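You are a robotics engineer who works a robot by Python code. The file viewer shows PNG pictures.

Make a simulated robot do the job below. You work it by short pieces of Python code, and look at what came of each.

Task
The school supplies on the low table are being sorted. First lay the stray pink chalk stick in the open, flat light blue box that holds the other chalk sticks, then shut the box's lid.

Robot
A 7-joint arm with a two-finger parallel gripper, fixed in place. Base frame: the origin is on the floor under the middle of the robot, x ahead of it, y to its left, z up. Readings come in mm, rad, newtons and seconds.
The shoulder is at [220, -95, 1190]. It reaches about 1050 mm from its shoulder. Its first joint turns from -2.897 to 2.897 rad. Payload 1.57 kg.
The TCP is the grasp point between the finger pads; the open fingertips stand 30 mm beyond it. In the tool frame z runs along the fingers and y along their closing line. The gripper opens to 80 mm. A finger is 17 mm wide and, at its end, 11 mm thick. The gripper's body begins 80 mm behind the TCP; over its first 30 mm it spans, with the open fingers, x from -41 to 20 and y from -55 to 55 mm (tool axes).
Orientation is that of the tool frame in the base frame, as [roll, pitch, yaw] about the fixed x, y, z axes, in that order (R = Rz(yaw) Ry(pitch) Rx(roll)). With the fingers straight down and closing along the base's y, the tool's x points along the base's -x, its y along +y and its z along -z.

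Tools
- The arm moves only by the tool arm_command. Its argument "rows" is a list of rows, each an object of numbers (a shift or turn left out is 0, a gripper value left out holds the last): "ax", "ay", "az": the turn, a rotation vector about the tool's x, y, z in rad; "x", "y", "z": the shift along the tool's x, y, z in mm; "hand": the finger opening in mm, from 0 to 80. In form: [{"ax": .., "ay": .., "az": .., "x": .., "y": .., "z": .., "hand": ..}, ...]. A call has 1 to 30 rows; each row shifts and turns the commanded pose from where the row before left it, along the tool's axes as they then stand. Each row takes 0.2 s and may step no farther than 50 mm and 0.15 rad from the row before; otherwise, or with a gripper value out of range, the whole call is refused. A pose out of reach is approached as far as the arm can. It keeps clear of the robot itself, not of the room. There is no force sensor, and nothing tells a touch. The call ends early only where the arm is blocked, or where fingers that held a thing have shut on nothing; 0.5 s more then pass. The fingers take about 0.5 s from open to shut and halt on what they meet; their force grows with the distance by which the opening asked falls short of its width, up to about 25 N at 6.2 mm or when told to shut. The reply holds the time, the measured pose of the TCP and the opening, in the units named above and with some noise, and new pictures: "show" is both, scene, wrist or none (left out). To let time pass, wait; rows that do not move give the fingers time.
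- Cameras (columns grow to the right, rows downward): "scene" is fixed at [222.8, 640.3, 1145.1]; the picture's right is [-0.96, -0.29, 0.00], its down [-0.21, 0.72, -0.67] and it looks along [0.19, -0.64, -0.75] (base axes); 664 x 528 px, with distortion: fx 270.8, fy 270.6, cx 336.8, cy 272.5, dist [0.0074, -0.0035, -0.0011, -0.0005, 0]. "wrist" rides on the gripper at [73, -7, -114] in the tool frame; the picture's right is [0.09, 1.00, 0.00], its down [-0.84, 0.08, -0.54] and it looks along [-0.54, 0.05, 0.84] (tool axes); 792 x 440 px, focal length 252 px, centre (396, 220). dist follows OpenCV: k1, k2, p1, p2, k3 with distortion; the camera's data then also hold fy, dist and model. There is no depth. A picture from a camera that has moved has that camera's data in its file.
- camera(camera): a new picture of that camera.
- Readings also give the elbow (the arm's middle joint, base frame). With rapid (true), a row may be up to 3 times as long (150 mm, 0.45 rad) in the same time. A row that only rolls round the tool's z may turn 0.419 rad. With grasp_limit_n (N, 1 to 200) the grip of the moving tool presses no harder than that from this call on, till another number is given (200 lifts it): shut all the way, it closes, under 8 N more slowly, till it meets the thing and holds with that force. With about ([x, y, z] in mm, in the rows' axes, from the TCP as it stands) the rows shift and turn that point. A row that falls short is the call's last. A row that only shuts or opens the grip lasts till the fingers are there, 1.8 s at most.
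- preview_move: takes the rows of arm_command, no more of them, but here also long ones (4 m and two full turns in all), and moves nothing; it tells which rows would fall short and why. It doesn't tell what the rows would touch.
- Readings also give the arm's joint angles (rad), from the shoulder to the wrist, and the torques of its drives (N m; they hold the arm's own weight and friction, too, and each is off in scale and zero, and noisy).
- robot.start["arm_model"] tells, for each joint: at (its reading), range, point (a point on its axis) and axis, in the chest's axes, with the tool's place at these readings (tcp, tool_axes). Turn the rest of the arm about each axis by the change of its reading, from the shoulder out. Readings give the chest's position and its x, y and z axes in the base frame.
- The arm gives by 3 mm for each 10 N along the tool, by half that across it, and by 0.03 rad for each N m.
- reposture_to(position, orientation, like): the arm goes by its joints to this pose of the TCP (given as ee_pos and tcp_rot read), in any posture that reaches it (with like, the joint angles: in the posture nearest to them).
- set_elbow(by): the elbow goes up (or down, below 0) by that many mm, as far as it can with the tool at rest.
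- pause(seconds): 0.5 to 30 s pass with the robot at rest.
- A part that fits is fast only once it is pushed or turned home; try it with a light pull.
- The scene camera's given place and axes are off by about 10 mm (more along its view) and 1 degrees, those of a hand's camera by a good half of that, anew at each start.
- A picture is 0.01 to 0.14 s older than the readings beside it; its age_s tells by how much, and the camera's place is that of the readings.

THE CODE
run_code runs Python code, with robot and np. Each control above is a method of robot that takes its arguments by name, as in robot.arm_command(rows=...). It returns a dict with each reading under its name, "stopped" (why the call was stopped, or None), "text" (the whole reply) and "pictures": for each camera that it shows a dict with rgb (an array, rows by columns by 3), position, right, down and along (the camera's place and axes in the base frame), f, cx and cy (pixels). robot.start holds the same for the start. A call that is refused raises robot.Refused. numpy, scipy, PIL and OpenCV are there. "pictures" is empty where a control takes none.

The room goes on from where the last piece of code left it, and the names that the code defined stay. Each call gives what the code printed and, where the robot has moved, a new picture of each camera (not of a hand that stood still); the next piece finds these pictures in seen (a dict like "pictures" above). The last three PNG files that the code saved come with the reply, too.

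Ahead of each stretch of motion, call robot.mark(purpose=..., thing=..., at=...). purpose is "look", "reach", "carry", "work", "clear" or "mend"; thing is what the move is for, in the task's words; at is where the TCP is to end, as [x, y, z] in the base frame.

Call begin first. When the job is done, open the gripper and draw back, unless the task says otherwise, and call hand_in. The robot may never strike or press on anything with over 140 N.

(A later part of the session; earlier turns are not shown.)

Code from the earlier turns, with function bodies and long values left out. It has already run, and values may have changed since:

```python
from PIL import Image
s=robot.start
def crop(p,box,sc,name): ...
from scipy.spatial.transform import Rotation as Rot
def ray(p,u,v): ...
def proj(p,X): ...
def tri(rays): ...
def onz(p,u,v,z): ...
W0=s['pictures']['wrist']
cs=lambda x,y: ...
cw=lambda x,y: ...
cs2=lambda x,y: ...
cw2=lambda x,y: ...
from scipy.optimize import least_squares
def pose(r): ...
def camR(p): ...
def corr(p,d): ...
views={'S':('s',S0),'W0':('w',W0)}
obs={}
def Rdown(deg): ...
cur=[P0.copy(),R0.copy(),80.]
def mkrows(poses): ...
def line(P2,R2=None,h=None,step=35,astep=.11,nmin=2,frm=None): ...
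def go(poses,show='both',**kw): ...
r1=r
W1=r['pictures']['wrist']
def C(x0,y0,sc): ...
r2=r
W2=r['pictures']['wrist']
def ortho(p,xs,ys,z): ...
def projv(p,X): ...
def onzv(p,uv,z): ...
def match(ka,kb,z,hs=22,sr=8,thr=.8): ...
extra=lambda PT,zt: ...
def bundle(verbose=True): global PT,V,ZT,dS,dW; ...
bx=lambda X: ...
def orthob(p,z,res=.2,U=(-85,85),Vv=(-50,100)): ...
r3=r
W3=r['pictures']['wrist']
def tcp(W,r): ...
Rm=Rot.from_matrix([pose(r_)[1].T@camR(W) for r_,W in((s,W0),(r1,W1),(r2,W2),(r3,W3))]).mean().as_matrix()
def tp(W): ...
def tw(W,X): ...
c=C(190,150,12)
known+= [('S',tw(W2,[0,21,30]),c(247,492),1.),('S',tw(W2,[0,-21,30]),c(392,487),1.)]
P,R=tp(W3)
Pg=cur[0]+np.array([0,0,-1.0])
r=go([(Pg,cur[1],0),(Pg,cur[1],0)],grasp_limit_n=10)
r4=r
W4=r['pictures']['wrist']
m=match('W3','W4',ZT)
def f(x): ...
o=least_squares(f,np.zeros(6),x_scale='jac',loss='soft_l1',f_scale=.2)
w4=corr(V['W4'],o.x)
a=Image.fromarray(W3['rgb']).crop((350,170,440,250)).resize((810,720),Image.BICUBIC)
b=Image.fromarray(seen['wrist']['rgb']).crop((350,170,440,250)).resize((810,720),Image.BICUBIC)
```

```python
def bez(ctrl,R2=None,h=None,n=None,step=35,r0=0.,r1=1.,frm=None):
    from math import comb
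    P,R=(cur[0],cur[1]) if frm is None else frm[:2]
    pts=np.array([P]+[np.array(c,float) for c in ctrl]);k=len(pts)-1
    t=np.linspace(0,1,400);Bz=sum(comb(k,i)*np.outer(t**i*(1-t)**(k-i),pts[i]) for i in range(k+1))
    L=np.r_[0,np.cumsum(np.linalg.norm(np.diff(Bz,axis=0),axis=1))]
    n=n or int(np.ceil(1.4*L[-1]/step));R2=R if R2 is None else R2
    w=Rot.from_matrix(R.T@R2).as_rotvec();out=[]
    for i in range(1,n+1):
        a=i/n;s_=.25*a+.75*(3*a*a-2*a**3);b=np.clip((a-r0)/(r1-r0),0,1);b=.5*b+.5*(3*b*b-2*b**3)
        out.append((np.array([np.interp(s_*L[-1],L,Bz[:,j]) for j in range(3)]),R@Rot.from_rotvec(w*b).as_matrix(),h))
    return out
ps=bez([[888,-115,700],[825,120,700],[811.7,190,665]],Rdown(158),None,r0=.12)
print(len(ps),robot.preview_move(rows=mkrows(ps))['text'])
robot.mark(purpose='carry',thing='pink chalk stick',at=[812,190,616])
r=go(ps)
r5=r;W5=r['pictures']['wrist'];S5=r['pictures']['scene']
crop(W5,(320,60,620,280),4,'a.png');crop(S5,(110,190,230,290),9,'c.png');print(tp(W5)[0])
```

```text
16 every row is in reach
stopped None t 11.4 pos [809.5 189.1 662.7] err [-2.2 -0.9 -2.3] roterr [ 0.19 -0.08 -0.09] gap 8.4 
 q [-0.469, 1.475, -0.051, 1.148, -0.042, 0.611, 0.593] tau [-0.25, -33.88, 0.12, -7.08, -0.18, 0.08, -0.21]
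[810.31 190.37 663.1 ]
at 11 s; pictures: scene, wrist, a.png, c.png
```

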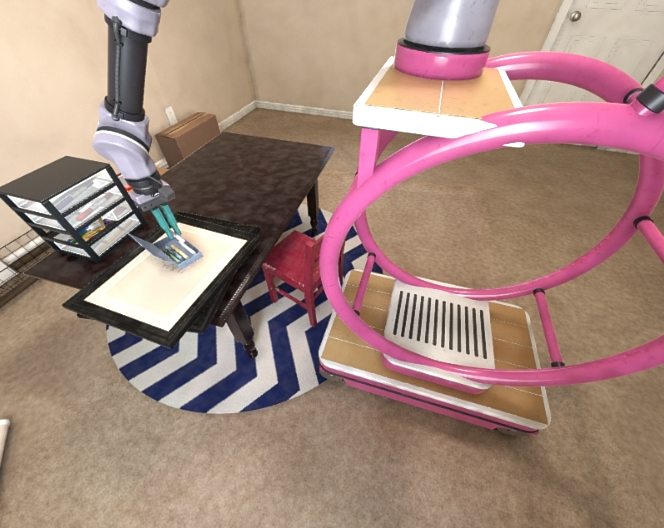

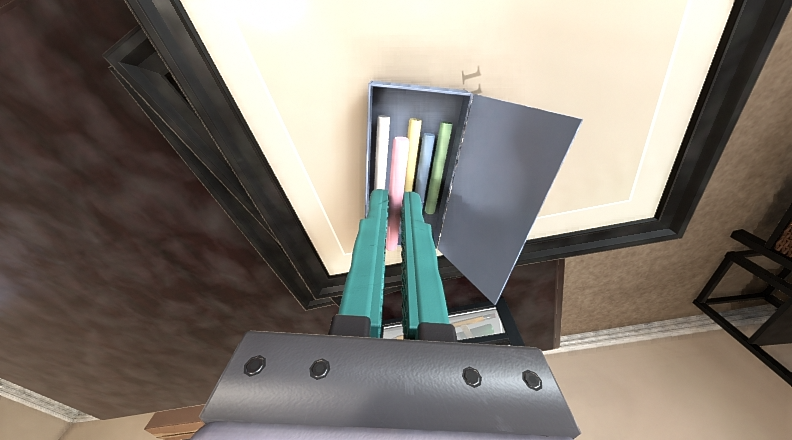

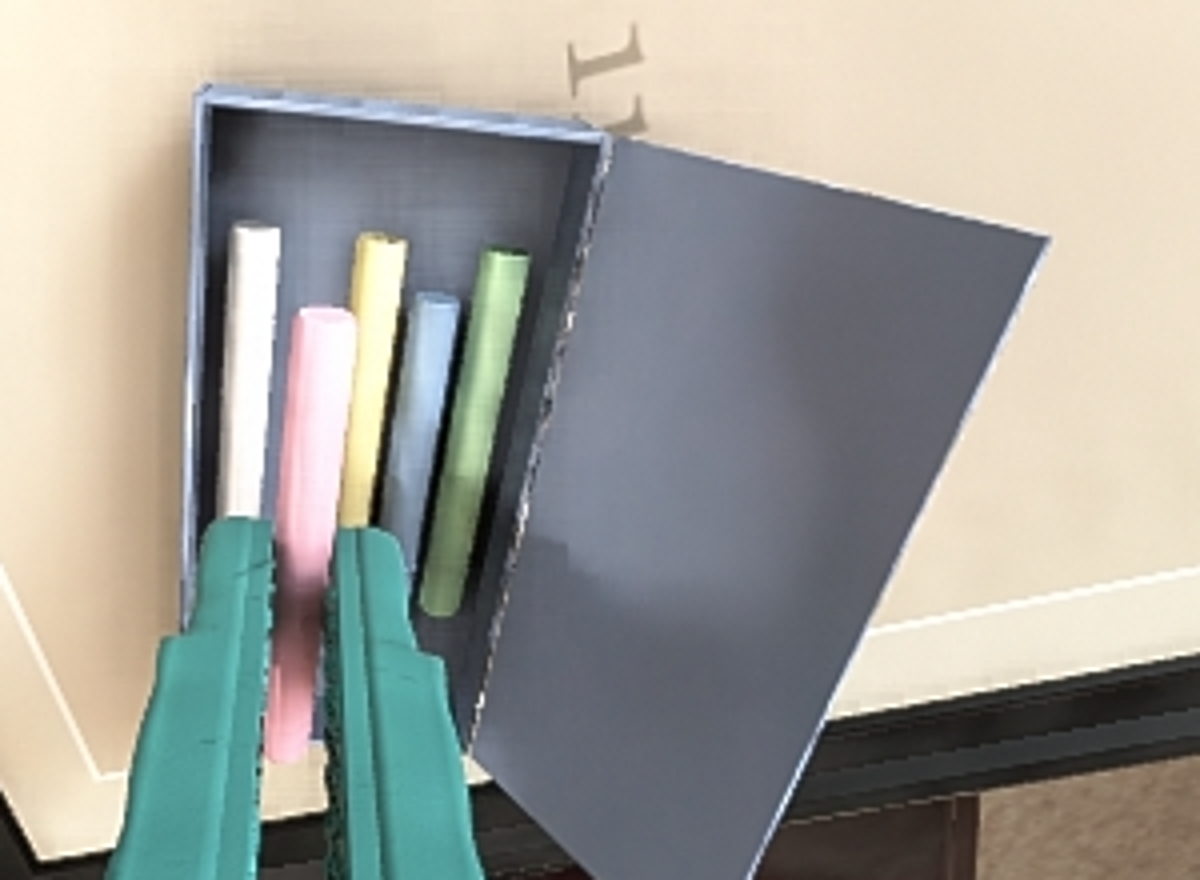

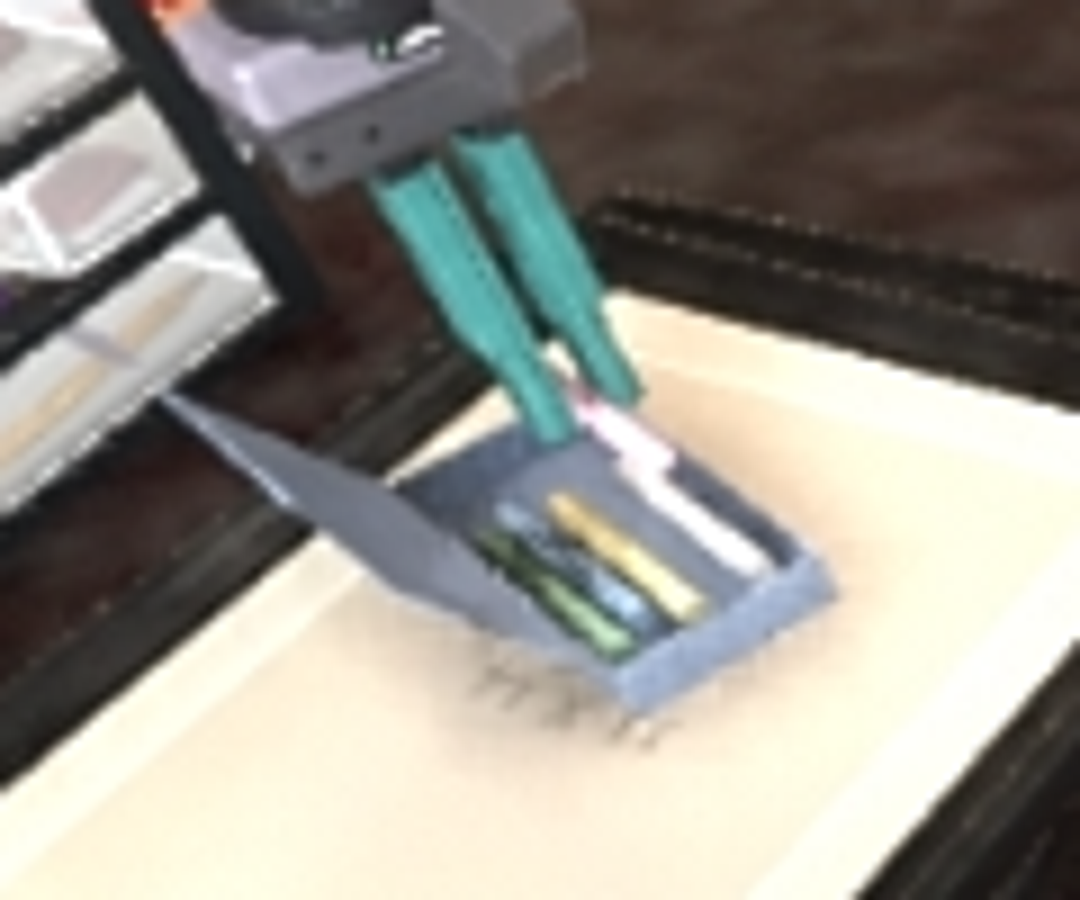

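```python
views['W5']=('w',W5);c=C(320,60,4);c1=C(540,0,5);c3=C(110,190,9)
obs['B']['W5']=c(198,98);obs['C']['W5']=c(609,137);obs['D']['W5']=c(471,756);obs['E']['W5']=(495.5,304)
obs['F']={'W5':c(1050,238),'W0':cw(812,692)}
obs['Bb']['W5']=c(207,84);obs['paper2']['W5']=c(37,862);obs['paper3'].pop('W5',None)
obs['wh1']={'W5':c(256,226),'W0':cw(430,293),'S':c3(766,572)}
obs['ye1']={'W5':c(383,237),'W0':cw(512,325),'S':c3(697,612)}
obs['gr1']={'W5':c(505,251),'W0':cw(595,360),'S':c3(628,645)}
obs['gr2']={'W5':c(438,607),'W0':cw(428,558),'W1':c1(715,245)}
obs['ye2']={'W0':cw(347,527),'W1':c1(557,300),'S':c3(555,498)}
bundle()
A,B,Cc,D,E,F=[PT[k] for k in 'ABCDEF']
u=(A-B)+(D-Cc);u[2]=0;u/=np.linalg.norm(u);v=np.array([-u[1],u[0],0]);ctr=(A+B+Cc+D)/4
print(np.degrees(np.arctan2(u[1],u[0])),ctr)
for k in list('ABCDEF')+['Bb','wh1','ye1','ye2','gr1','gr2']:print(k,bx(PT[k]))
print('tcp',bx(tp(W5)[0]))
zc=tp(W5)[0][2]-28.1
print('held',bx(onz(V['W5'],*c(327,315),zc)),bx(onz(V['W5'],*c(285,748),zc)))
for n,a,b in[('wh',(256,226),(240,510)),('ye',(383,237),(354,515))]: print(n,bx(onz(V['W5'],*c(*a),PT['gr1'][2])),bx(onz(V['W5'],*c(*b),PT['gr1'][2])))
crop(W5,(420,200,560,330),7,'a.png')
```

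```text
dS [12.01 -2.8  -0.13] [ 0.23  1.15 -0.82] dW [ 1.72 -5.83 -7.34] [-0.5  -0.41 -0.15] sd [0.47 0.45 0.96] cost 76.41752686856483 1082 ZT 530.5312856693203 0.989118000340392
A [867.19 142.54 590.33] sd [1.38 0.93 1.7 ] {'S': [-0.4, 0.1], 'W0': [-0.4, 0.0], 'W1': [-0.0, -0.1]}
B [742.68 192.18 592.46] sd [0.86 0.62 1.56] {'S': [0.1, -0.1], 'W0': [-0.1, 0.0], 'W5': [0.1, -0.0]}
C [768.35 256.36 590.62] sd [1.02 0.78 1.71] {'S': [0.3, 0.1], 'W0': [-0.1, 0.2], 'W5': [0.1, -0.0]}
D [892.58 206.57 592.09] sd [1.24 0.85 1.37] {'S': [-0.3, -0.1], 'W0': [-0.4, -0.4], 'W1': [0.4, 0.4], 'W5': [-0.2, -0.5]}
E [909.78 241.1  651.81] sd [2.47 0.92 1.89] {'S': [0.1, 0.0], 'W0': [-0.1, -0.2], 'W5': [0.1, 0.1]}
Bb [742.13 192.07 573.06] sd [0.88 0.64 1.65] {'S': [-0.1, 0.1], 'W0': [0.1, -0.0], 'W5': [-0.1, 0.0]}
paper1 [652.12  92.37 574.15] sd [1.71 0.9  2.75] {'S': [0.1, 0.0], 'W0': [0.0, 0.1]}
paper2 [912.12  78.98 573.83] sd [1.31 0.83 1.46] {'S': [-0.2, -0.3], 'W0': [-0.2, -0.0], 'W1': [-0.1, -0.2], 'W5': [0.1, 0.0]}
paper3 [671.35 429.8  569.97] sd [1.6  1.54 2.11] {'S': [-0.1, -0.1], 'W0': [-0.0, -0.1]}
tabcorner [595.21 344.56 539.3 ] sd [1.31 1.3  2.29] {'S': [0.4, 0.1], 'W0': [0.0, 0.3]}
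Ab [864.51 140.43 575.05] sd [1.91 1.24 2.63] {'W1': [0.1, 0.0], 'W0': [-0.2, -0.2]}
ch1 [873.16 -76.4  535.35] sd [0.74 0.73 1.09] {'W1': [-0.3, 0.2], 'S': [0.1, 0.0], 'W2': [-0.1, -0.1], 'W3': [0.2, -0.0]}
ch2 [ 901.45 -151.13  535.42] sd [0.84 0.9  1.1 ] {'W1': [0.1, -0.4], 'S': [0.2, 0.8], 'W2': [-0.0, 0.0], 'W3': [0.1, 0.2]}
F [768.87 270.52 687.26] sd [1.2  1.29 1.89] {'W5': [-0.2, 0.0], 'W0': [7.9, 0.3]}
wh1 [766.82 193.42 577.42] sd [0.97 0.67 1.78] {'W5': [0.0, 0.0], 'W0': [0.1, -0.3], 'S': [-0.2, -0.3]}
ye1 [775.82 215.88 576.89] sd [1.04 0.69 1.82] {'W5': [-0.0, 0.1], 'W0': [0.3, -0.2], 'S': [0.0, -0.1]}
gr1 [784.44 237.46 578.89] sd [1.1  0.74 1.83] {'W5': [-0.0, -0.0], 'W0': [-0.1, 0.1], 'S': [-0.0, 0.1]}
gr2 [858.15 207.87 579.59] sd [1.14 0.82 1.42] {'W5': [0.1, 0.3], 'W0': [-0.3, -0.1], 'W1': [-0.1, -0.2]}
ye2 [849.97 186.06 578.77] sd [1.26 1.   1.63] {'W0': [0.3, 0.1], 'W1': [0.0, 0.1], 'S': [0.6, 0.1]}
[[-0.2, 0.3], [0.1, -0.2], [0.2, 1.1], [0.1, -1.1], [0.1, 0.4], [-0.1, -0.5], [-0.2, -0.3], [-0.8, -0.1], [0.2, -1.0], [-0.3, -0.6]]
-21.78891888692583 [817.7  199.41 591.38]
A [ 67.06 -34.44 590.33]
B [-66.97 -34.56 592.46]
C [-66.96  34.56 590.62]
D [ 66.88  34.44 592.09]
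E [ 70.03  72.89 651.81]
F [-71.73  47.9  687.26]
Bb [-67.45 -34.87 573.06]
wh1 [-45.02 -24.45 577.42]
ye1 [-45.    -0.26 576.89]
ye2 [ 34.92  -0.42 578.77]
gr1 [-45.    22.98 578.89]
gr2 [ 34.42  22.86 579.59]
tcp [ -3.5  -11.15 663.1 ]
held [-45.42 -11.74 635.  ] [ 33.87 -11.75 635.  ]
wh [-45.33 -24.39 578.89] [ 13.69 -24.42 578.89]
ye [-45.46  -0.4  578.89] [ 12.68   0.67 578.89]
at 11 s; pictures: a.png
```

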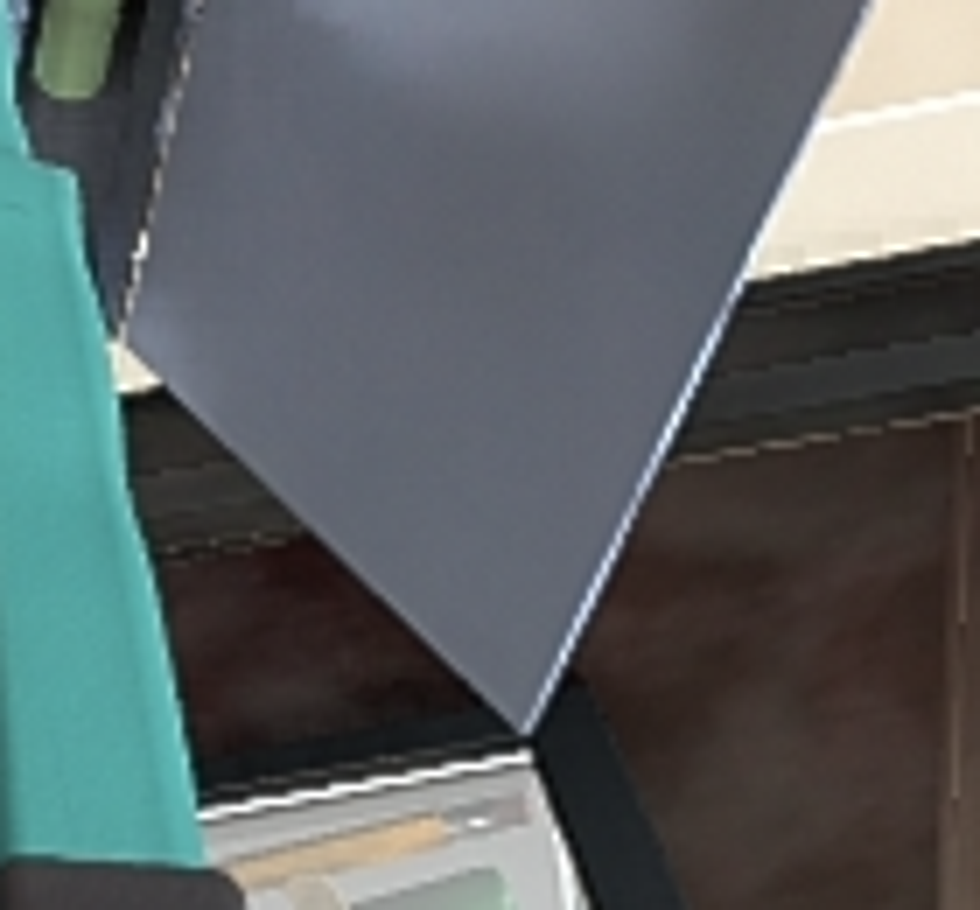

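```python
obs.pop('F')
robot.mark(purpose='carry',thing='pink chalk stick',at=[810,190,617])
Pp=cur[0]-0.5*v;Pp[2]=618.3
r=go(line(Pp,None,None,step=16))
r6=r;W6=r['pictures']['wrist'];S6=r['pictures']['scene']
crop(W6,(320,70,540,290),5,'a.png');crop(S6,(110,190,230,290),9,'c.png');print(tp(W6)[0],bx(tp(W6)[0]))
```

```text
stopped None t 12.7 pos [810.8 188.5 617. ] err [-0.71 -1.04 -1.3 ] roterr [ 0.19 -0.08 -0.09] gap 8.4 
 q [-0.468, 1.585, -0.052, 1.031, -0.042, 0.618, 0.593] tau [-0.39, -34.05, 0.69, -7.07, -0.05, 0.07, -0.26]
[811.91 189.19 617.21] [ -1.58 -11.64 617.21]
at 13 s; pictures: scene, wrist, a.png, c.png
```

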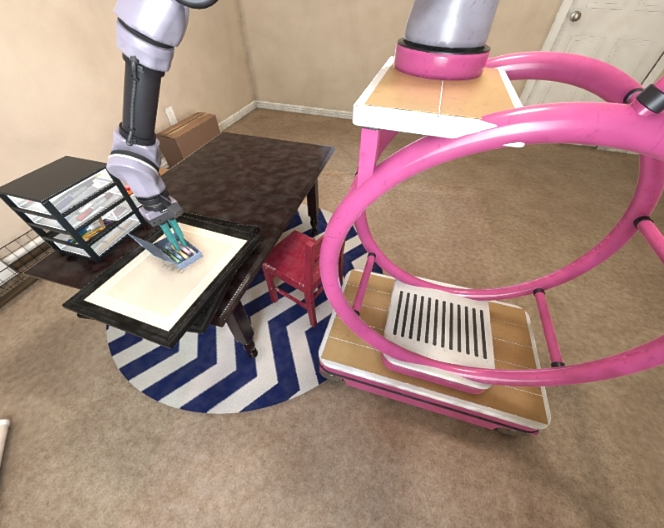

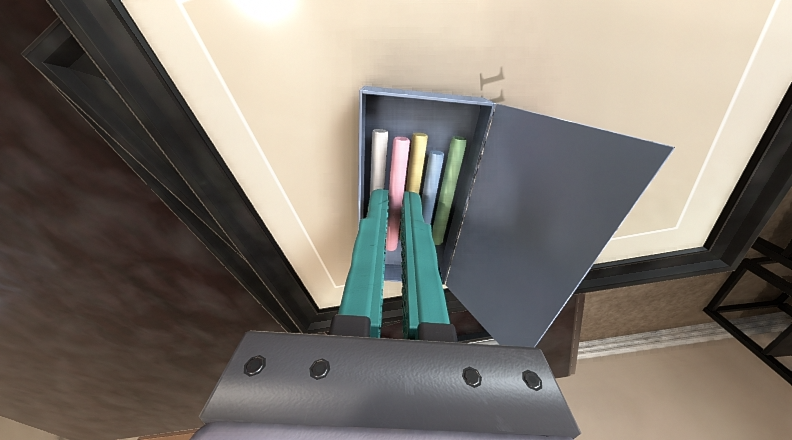

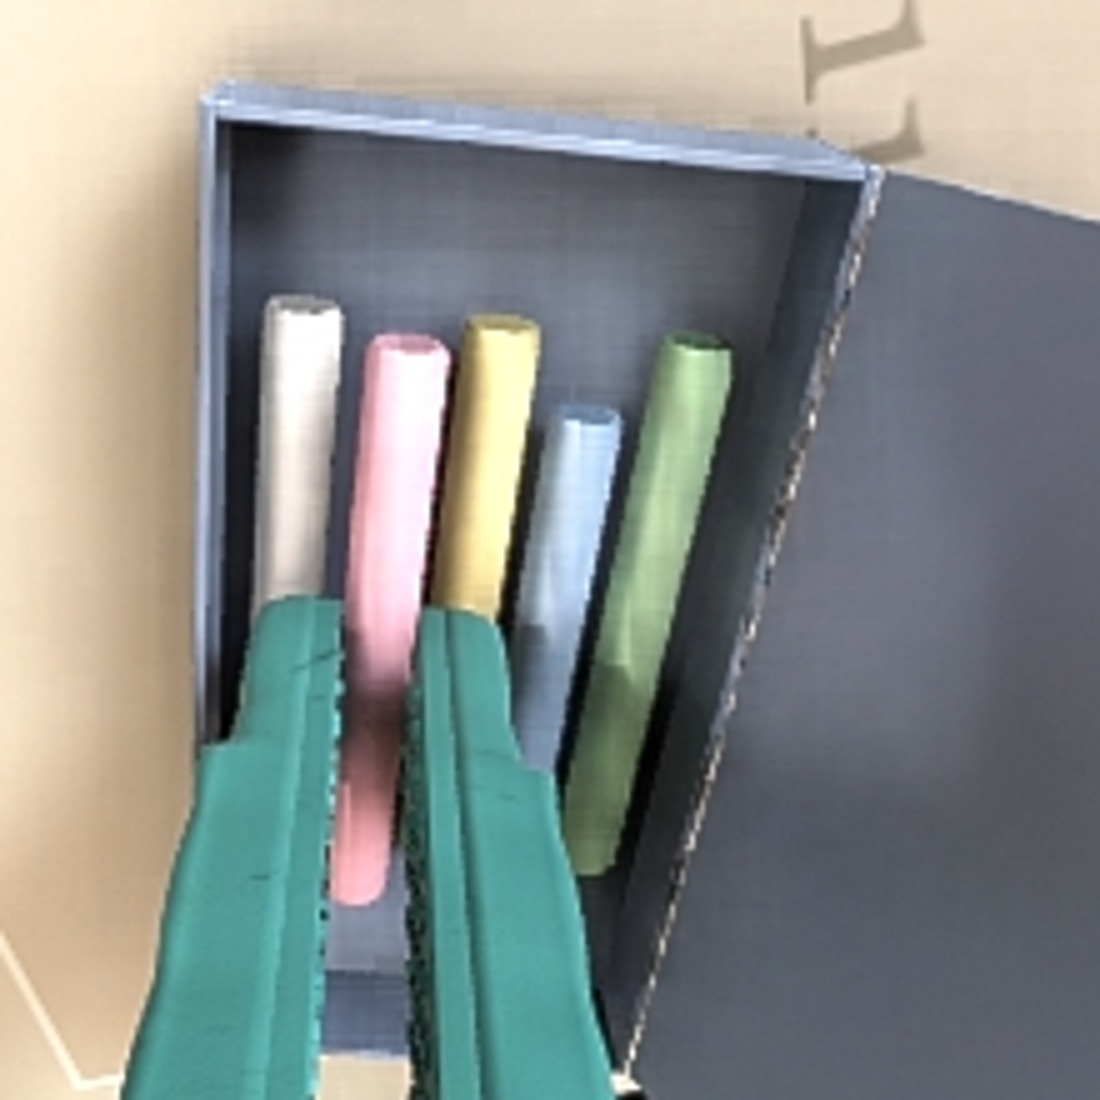

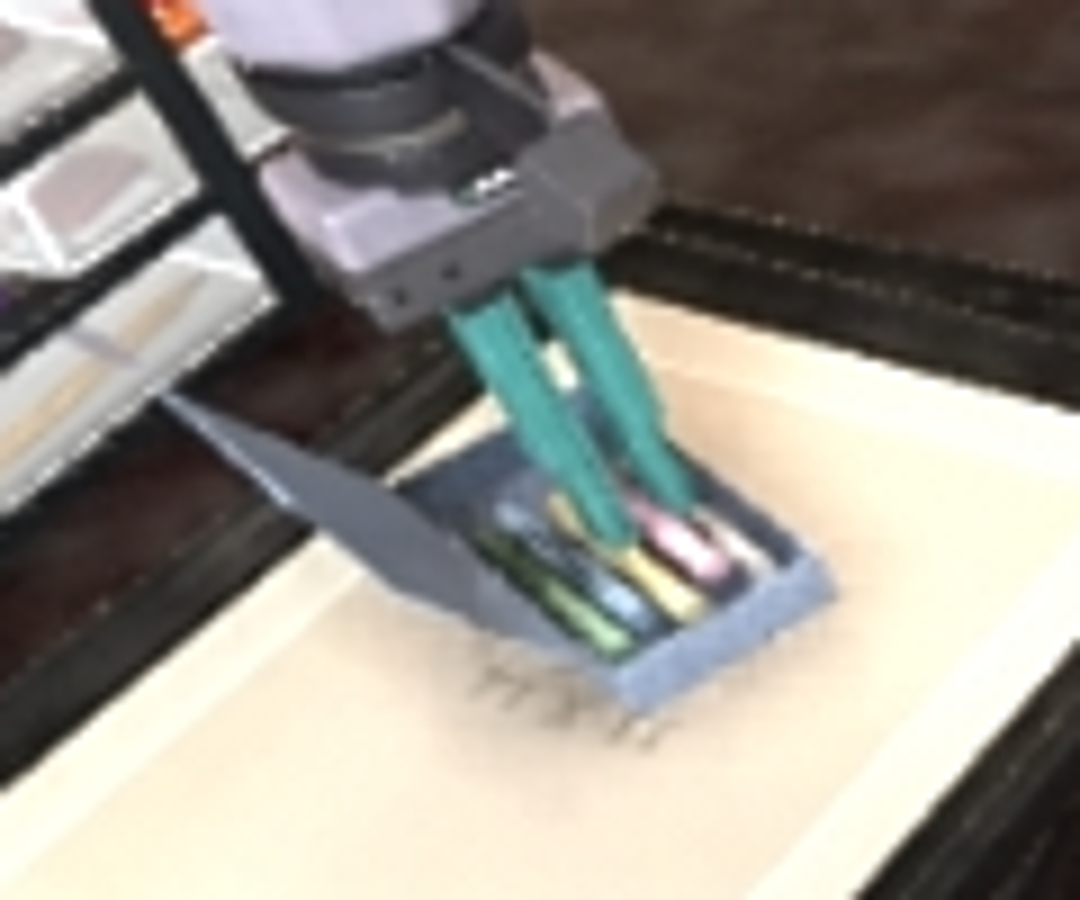

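```python
robot.mark(purpose='clear',thing='pink chalk stick',at=[811,189,617])
r=go([(cur[0].copy(),cur[1].copy(),14)])
r7=r;W7=r['pictures']['wrist'];S7=r['pictures']['scene']
crop(W7,(320,70,540,290),5,'a.png')
views['W6']=('w',W6);c=C(320,70,5)
obs['B']['W6']=c(203,104);obs['C']['W6']=c(879,172);obs['D']['W6']=c(627,1072)
obs['wh1']['W6']=c(305,304);obs['ye1']['W6']=c(504,322);obs['gr1']['W6']=c(698,341);obs['gr2']['W6']=c(586,862)
obs['F']={'W5':C(320,60,4)(1050,238),'W6':(674,147)}
bundle()
for k in list('ABCDEF')+['Bb','wh1','ye1','ye2','gr1','gr2']:print(k,bx(PT[k]))
```

```text
stopped None t 13.7 pos [811.1 188.9 617.4] err [-0.41 -0.64 -0.9 ] roterr [-0.05 -0.04 -0.09] gap 13.7 
 q [-0.471, 1.587, -0.056, 1.026, -0.044, 0.627, 0.595] tau [-0.5, -31.88, -0.11, -6.51, -0.09, 0.08, -0.16]
dS [11.86 -2.77 -1.09] [ 0.21  1.17 -0.8 ] dW [ 1.8  -5.84 -7.19] [-0.49 -0.43 -0.11] sd [0.46 0.45 0.96] cost 50.92470356656485 1102 ZT 530.3718925332142 0.9822725802312221
A [867.5  142.46 590.16] sd [1.37 0.91 1.69] {'S': [-0.3, 0.1], 'W0': [-0.4, 0.1], 'W1': [-0.0, -0.1]}
B [742.57 192.08 592.71] sd [0.75 0.56 1.5 ] {'S': [0.2, -0.2], 'W0': [-0.1, 0.0], 'W5': [-0.4, -0.2], 'W6': [0.4, 0.2]}
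C [768.73 256.66 590.69] sd [0.93 0.73 1.66] {'S': [0.2, 0.1], 'W0': [0.1, 0.3], 'W5': [0.2, 0.2], 'W6': [-0.2, -0.2]}
D [892.97 206.52 591.87] sd [1.19 0.77 1.28] {'S': [-0.3, -0.0], 'W0': [-0.4, -0.4], 'W1': [0.3, 0.3], 'W5': [-0.3, -0.7], 'W6': [0.1, 0.1]}
E [910.4  241.17 651.75] sd [2.42 0.88 1.86] {'S': [0.0, 0.0], 'W0': [-0.0, -0.1], 'W5': [0.0, 0.0]}
Bb [742.25 192.17 572.95] sd [0.81 0.62 1.61] {'S': [-0.1, 0.1], 'W0': [0.2, -0.0], 'W5': [-0.1, 0.0]}
paper1 [652.28  92.35 573.97] sd [1.71 0.9  2.74] {'S': [0.1, 0.0], 'W0': [0.0, 0.0]}
paper2 [912.35  78.81 573.79] sd [1.26 0.82 1.43] {'S': [-0.2, -0.4], 'W0': [-0.2, 0.0], 'W1': [-0.1, -0.1], 'W5': [0.1, -0.0]}
paper3 [671.93 430.04 569.54] sd [1.56 1.48 2.06] {'S': [-0.1, -0.1], 'W0': [-0.0, -0.1]}
tabcorner [595.63 344.74 538.87] sd [1.29 1.26 2.24] {'S': [0.3, 0.1], 'W0': [0.0, 0.2]}
Ab [864.79 140.34 574.91] sd [1.9  1.23 2.61] {'W1': [0.1, 0.0], 'W0': [-0.2, -0.2]}
ch1 [873.23 -76.52 535.2 ] sd [0.73 0.72 1.09] {'W1': [-0.3, 0.1], 'S': [0.1, 0.0], 'W2': [-0.1, -0.1], 'W3': [0.2, -0.0]}
ch2 [ 901.46 -151.27  535.26] sd [0.83 0.9  1.09] {'W1': [0.1, -0.4], 'S': [0.2, 0.8], 'W2': [-0.0, 0.0], 'W3': [0.1, 0.2]}
wh1 [767.07 193.46 577.27] sd [0.86 0.59 1.73] {'W5': [-0.1, 0.1], 'W0': [0.1, -0.3], 'S': [-0.2, -0.3], 'W6': [0.0, -0.1]}
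ye1 [776.16 215.93 576.71] sd [0.94 0.6  1.78] {'W5': [-0.1, 0.3], 'W0': [0.3, -0.2], 'S': [0.0, -0.1], 'W6': [0.0, -0.2]}
gr1 [784.66 237.71 578.78] sd [1.01 0.67 1.79] {'W5': [0.1, -0.1], 'W0': [0.1, 0.1], 'S': [-0.0, 0.1], 'W6': [-0.1, 0.1]}
gr2 [858.96 208.2  578.97] sd [1.08 0.73 1.32] {'W5': [0.5, 0.3], 'W0': [-0.1, -0.1], 'W1': [-0.0, -0.1], 'W6': [-0.4, -0.1]}
ye2 [850.32 186.02 578.6 ] sd [1.25 0.99 1.62] {'W0': [0.3, 0.2], 'W1': [0.0, 0.1], 'S': [0.6, 0.1]}
F [782.5  291.17 653.72] sd [1.1  1.23 1.67] {'W5': [-0.0, 0.0], 'W6': [0.0, -0.0]}
[[-0.2, 0.3], [0.1, -0.2], [0.0, 1.1], [-0.0, -1.1], [0.2, 0.3], [-0.0, -0.6], [-0.2, -0.2], [-0.9, -0.1], [0.2, -1.0], [-0.3, -0.6]]
A [ 67.39 -34.4  590.16]
B [-67.04 -34.7  592.71]
C [-66.72  34.98 590.69]
D [ 67.26  34.54 591.87]
E [ 70.57  73.18 651.75]
F [-66.74  72.13 653.72]
Bb [-67.37 -34.73 572.95]
wh1 [-44.8  -24.33 577.27]
ye1 [-44.7   -0.08 576.71]
ye2 [ 35.26  -0.33 578.6 ]
gr1 [-44.9   23.3  578.78]
gr2 [ 35.05  23.47 578.97]
at 14 s; pictures: scene, wrist, a.png
```

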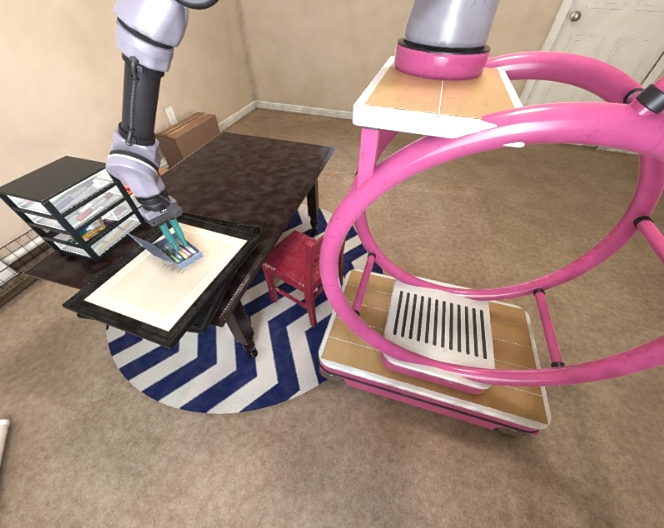

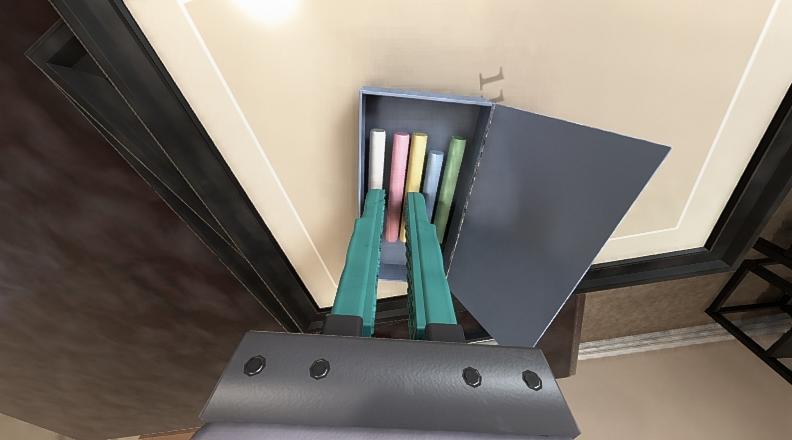

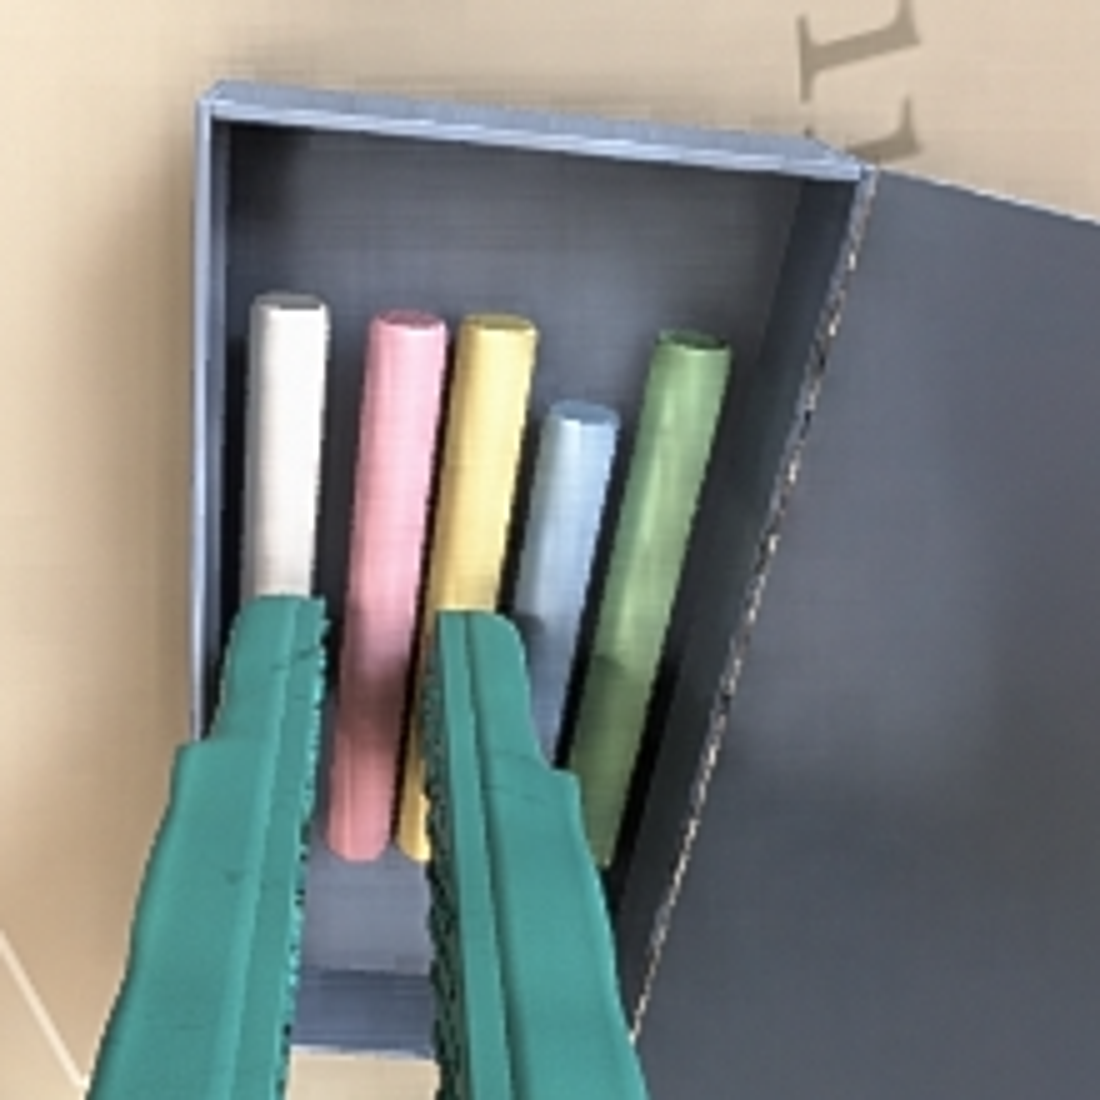

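```python
def wb(a,b,z):
    X=ctr+a*u+b*v;X[2]=z;return X
TIP=33.3;H=np.array([35.,592.]);G=18
ps=bez([wb(-2,-11,700),wb(-1,35,722),wb(0,75,730),wb(0,71.3,700),wb(0,71.3,674.5)],None,G,n=12)
ps=[(p,R,h if i>1 else None) for i,(p,R,h) in enumerate(ps)]
lid=H+np.outer(np.linspace(0,1,80),[38,61])
prev=cur[0]
for p,_,_ in ps:
    m=1e9
    for t in np.linspace(0,1,10):
        b=bx(prev+(p-prev)*t)
        for lo,hi in((G/2,G/2+11),(-G/2-11,-G/2)):
            dv=np.maximum(0,np.maximum(b[1]-.6+lo-lid[:,0],lid[:,0]-(b[1]-.6+hi)));dz=np.maximum(0,b[2]-TIP-lid[:,1]);m=min(m,np.hypot(dv,dz).min())
    print(bx(p),round(m,1));prev=p
    assert m>2
robot.mark(purpose='reach',thing="the box's lid",at=[float(round(x)) for x in ps[-1][0]])
r=go(ps)
r8=r;W8=r['pictures']['wrist'];S8=r['pictures']['scene']
crop(W8,(230,50,500,320),4,'a.png');crop(S8,(100,190,220,290),9,'c.png');print(bx(tp(W8)[0]))
```

```text
[ -2.07 -11.32 624.52] 26.9
[ -2.04 -10.52 635.26] 26.8
[ -1.98  -8.18 649.47] 28.0
[ -1.86  -3.23 665.87] 33.0
[ -1.65   5.36 682.73] 37.4
[ -1.35  18.07 697.95] 36.3
[ -0.96  34.37 709.18] 29.9
[ -0.52  52.66 713.34] 26.6
[ -0.14  66.96 705.2 ] 19.0
[ -0.02  70.96 691.48] 8.2
[ -0.    71.34 680.72] 6.5
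[  0.   71.3 674.5] 3.4
stopped None t 16.6 pos [842.2 264.  672. ] err [-1.97 -1.62 -2.5 ] roterr [-0.2  -0.1  -0.09] gap 17.2 
 q [-0.553, 1.6, -0.094, 0.787, -0.091, 0.895, 0.6] tau [-0.24, -36.75, 0.87, -8.42, 0.02, -0.03, -0.15]
[ -0.82  71.01 671.38]
at 17 s; pictures: scene, wrist, a.png, c.png
```

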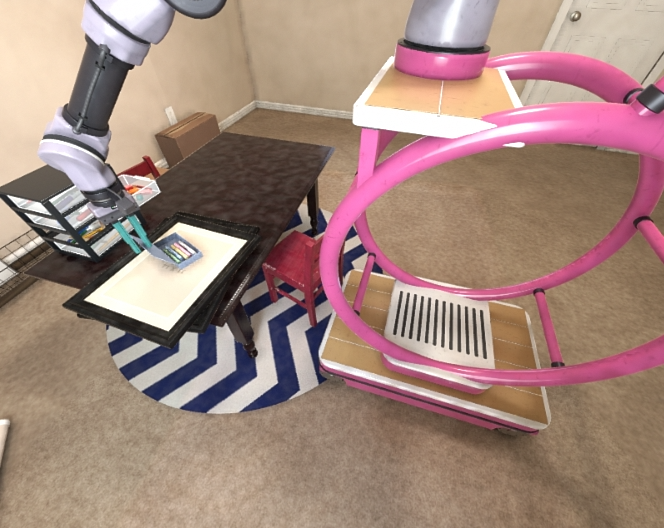

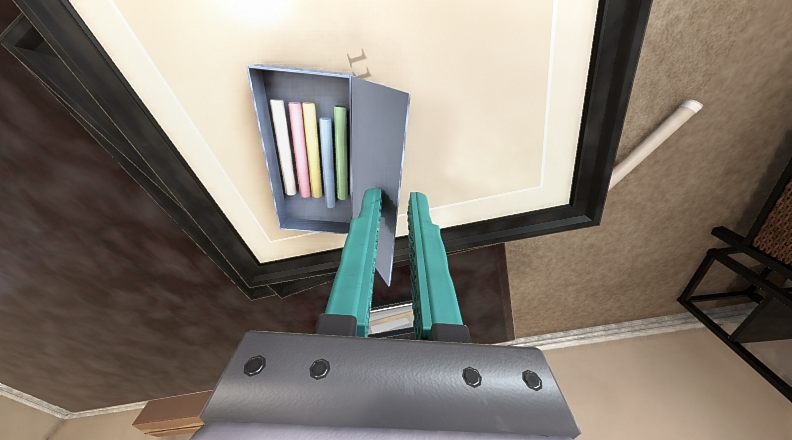

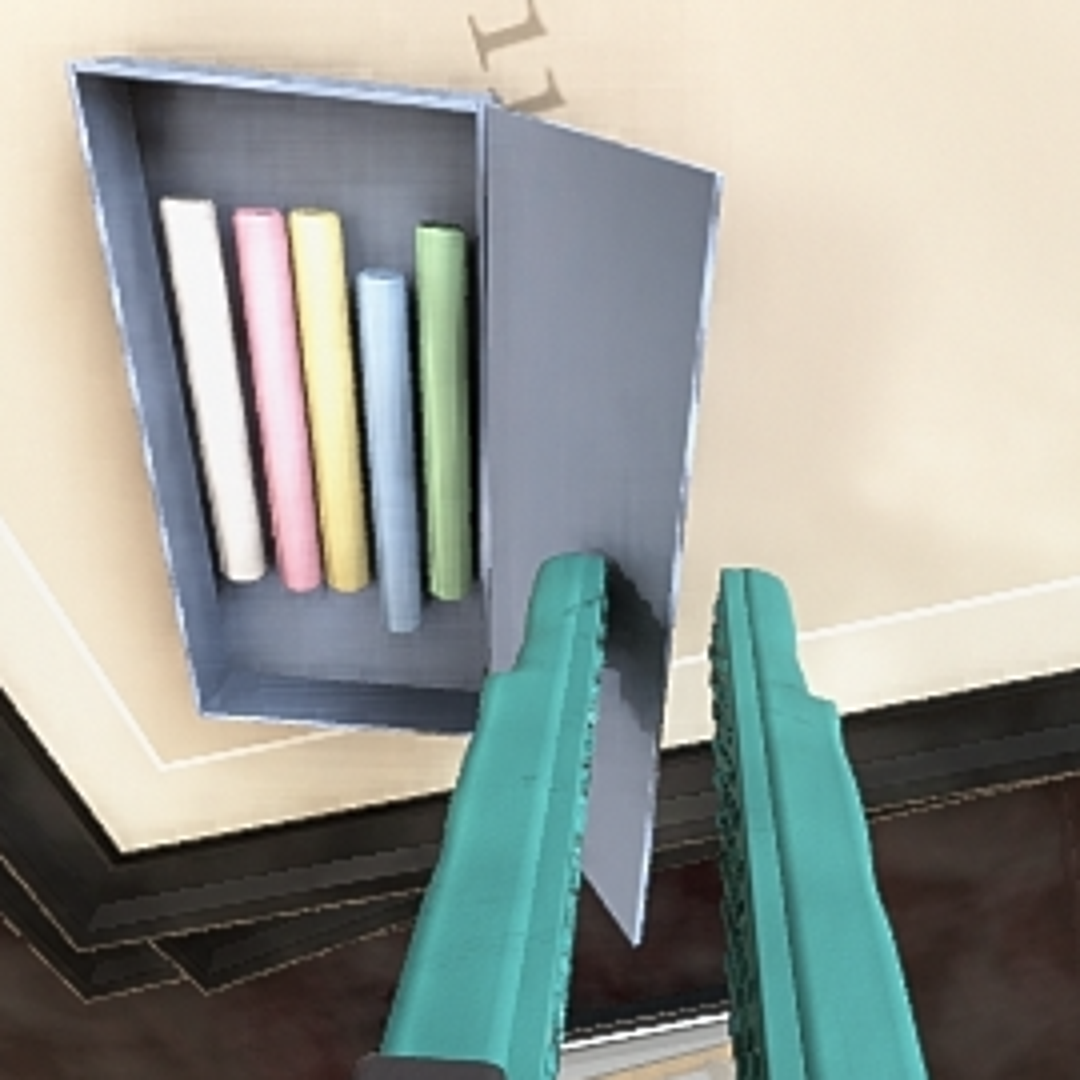

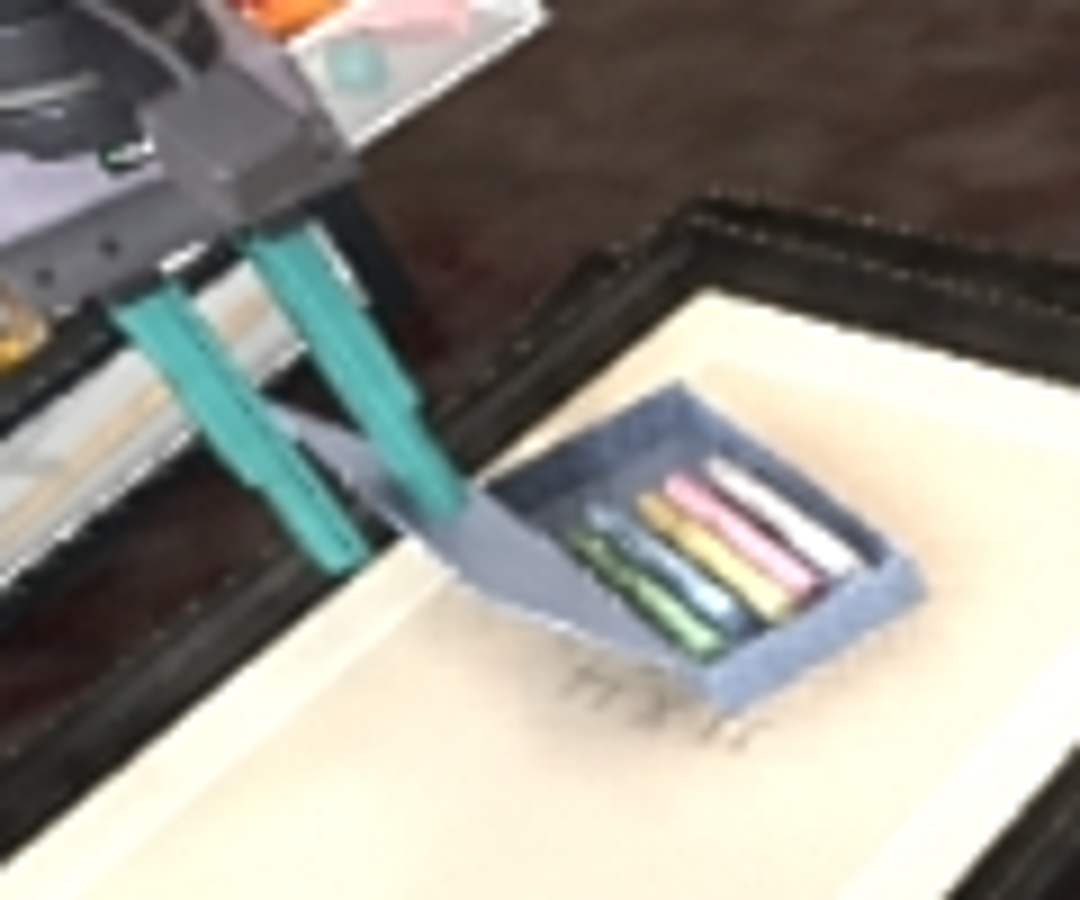

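```python
w8=corr(W8,dW)
print({k:(proj(w8,PT[k])-(230,50)+.5)*4 for k in 'ABCEF'})
def lidpose(phi,g=17.5,dz=2.):
    a=np.radians(phi);d=np.array([-np.cos(a),np.sin(a)]);n=np.array([np.sin(a),np.cos(a)])
    if phi>=90: q=H+71*d+1.3*n-[0,13]
    else: q=H+np.interp(phi,[20,70],[60,58])*d+1.3*n
    return wb(0,q[0]-g/2+.6,q[1]+TIP+dz)
ps=[(lidpose(p),cur[1].copy(),None) for p in (122,117,110,102,94,86,78,70,62,55,50)]
for p in ps:print(bx(p[0]))
robot.mark(purpose='work',thing="the box's lid",at=[float(round(x)) for x in lidpose(0)])
r=go(ps)
r9=r;W9=r['pictures']['wrist'];S9=r['pictures']['scene']
crop(W9,(270,50,540,320),4,'a.png');crop(S9,(100,190,220,290),9,'c.png');print(bx(tp(W9)[0]))
w9=corr(W9,dW);print({k:(proj(w9,PT[k])-(270,50)+.5)*4 for k in 'ABCD'})
```

```text
{'A': array([208.95, 716.73]), 'B': array([69.14, 69.84]), 'C': array([490.09, 111.84]), 'E': array([644.34, 951.55]), 'F': array([718.15, 181.88])}
[ -0.    65.58 673.82]
[ -0.    60.24 676.97]
[  0.    52.36 680.57]
[  0.    42.88 683.48]
[ -0.    33.1  685.04]
[ -0.    24.1  685.25]
[  0.    16.06 684.3 ]
[ -0.     8.23 682.25]
[ -0.     0.62 679.4 ]
[ -0.    -5.7  676.05]
[ -0.    -9.95 673.18]
stopped None t 19.2 pos [811.4 191.2 671.5] err [-2.61  1.02 -1.68] roterr [-0.05 -0.04  0.02] gap 17.2 
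 q [-0.475, 1.464, -0.059, 1.148, -0.037, 0.628, 0.586] tau [-0.4, -33.65, 0.05, -5.75, -0.04, -0.16, -0.23]
[ -0.1   -8.9  670.83]
{'A': array([378.31, 739.  ]), 'B': array([388.84, 110.58]), 'C': array([792.23, 152.25]), 'D': array([658.8 , 763.86])}
at 19 s; pictures: scene, wrist, a.png, c.png
```

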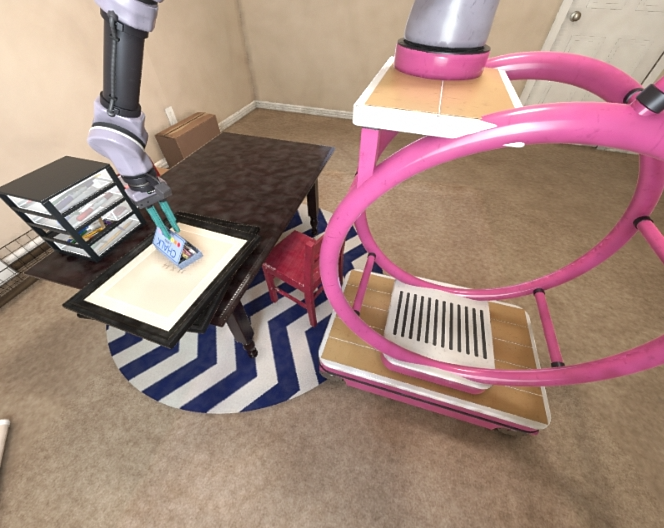

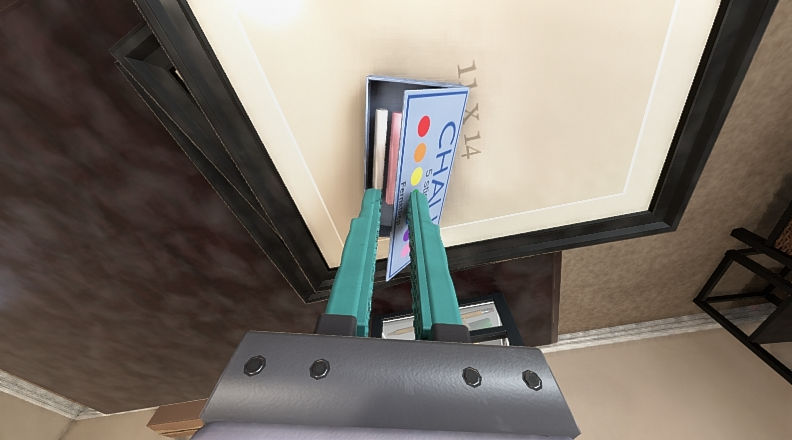

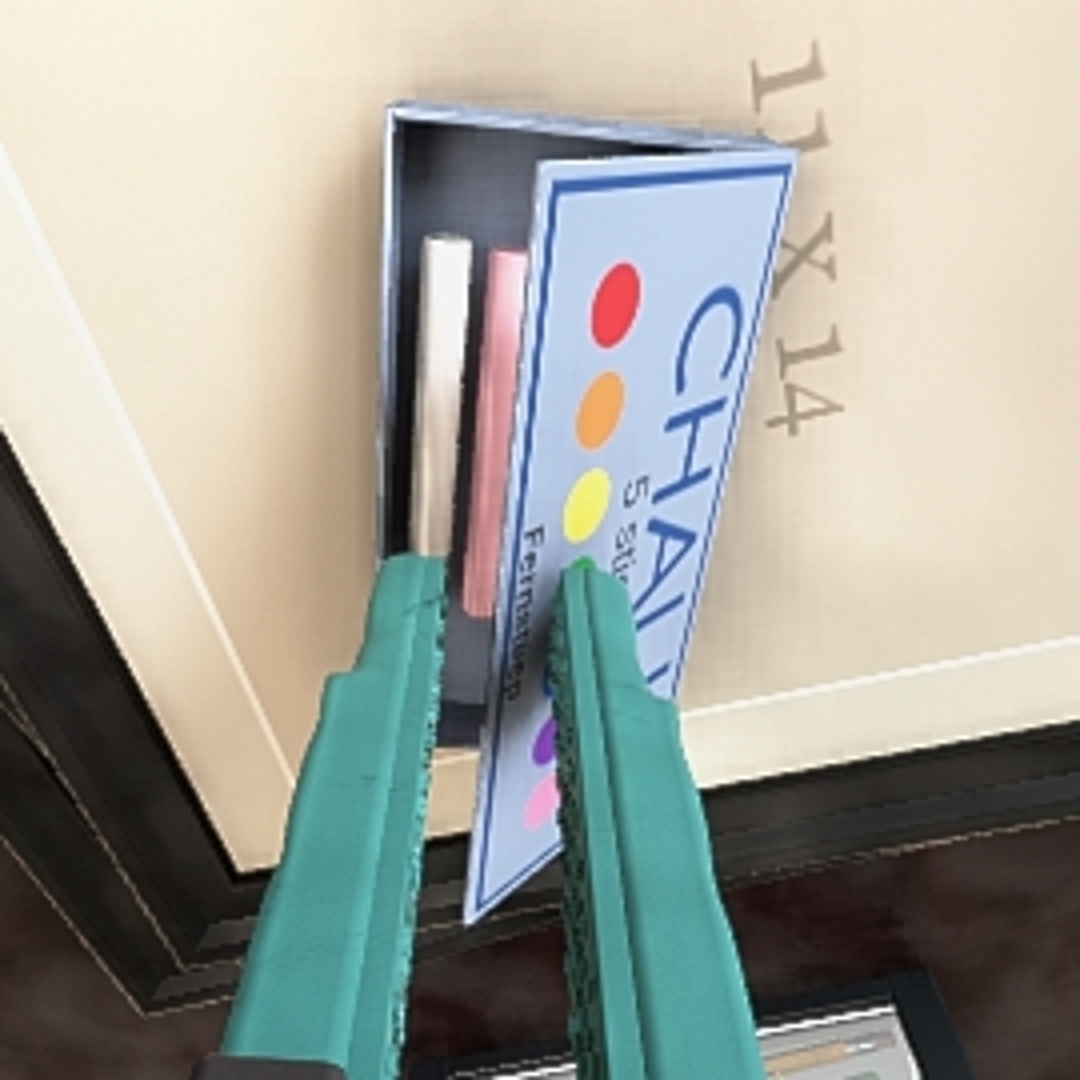

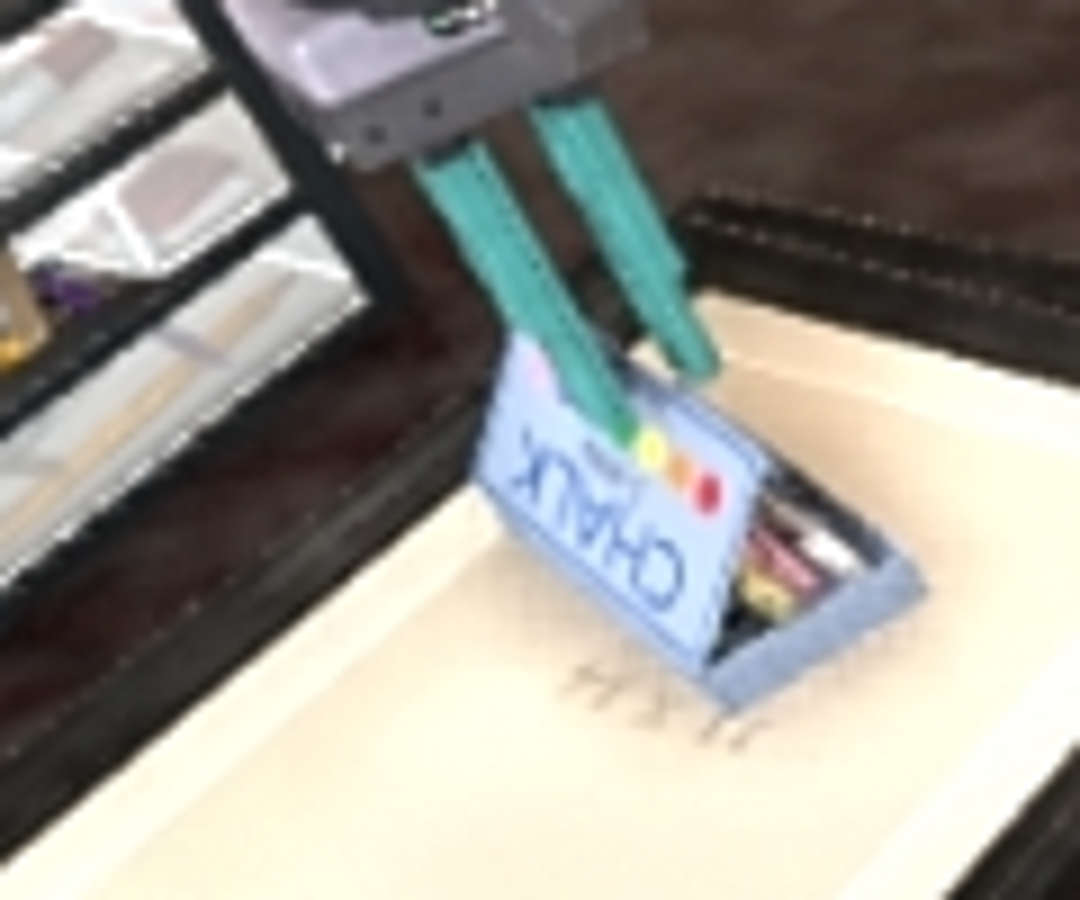

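```python
ps=[(lidpose(p,dz=np.interp(p,[0,40],[1.,2.])),cur[1].copy(),None) for p in (45,38,30,22,15,9,4,1.5,0)]
r=go(ps)
r10=r;W10=r['pictures']['wrist'];S10=r['pictures']['scene']
crop(W10,(330,60,570,300),4,'a.png');crop(S10,(100,190,220,290),9,'c.png');print(bx(tp(W10)[0]),bx(cur[0]))
w=corr(W10,dW);print({k:(proj(w,PT[k])-(330,60)+.5)*4 for k in 'ABCD'})
```

```text
stopped None t 21.3 pos [804.4 168.  627.8] err [-1.   -0.63  0.2 ] roterr [-0.12  0.11 -0.15] gap 17.5 
 q [-0.445, 1.538, -0.051, 1.127, -0.024, 0.565, 0.578] tau [0.65, -30.92, 0.26, -6.9, -0.48, -0.37, -0.33]
[  1.   -33.91 626.78] [  0.   -33.15 627.6 ]
{'A': array([235.78, 830.75]), 'B': array([300.32, 105.88]), 'C': array([805.  , 154.96]), 'D': array([564.3 , 858.03])}
at 21 s; pictures: scene, wrist, a.png, c.png
```

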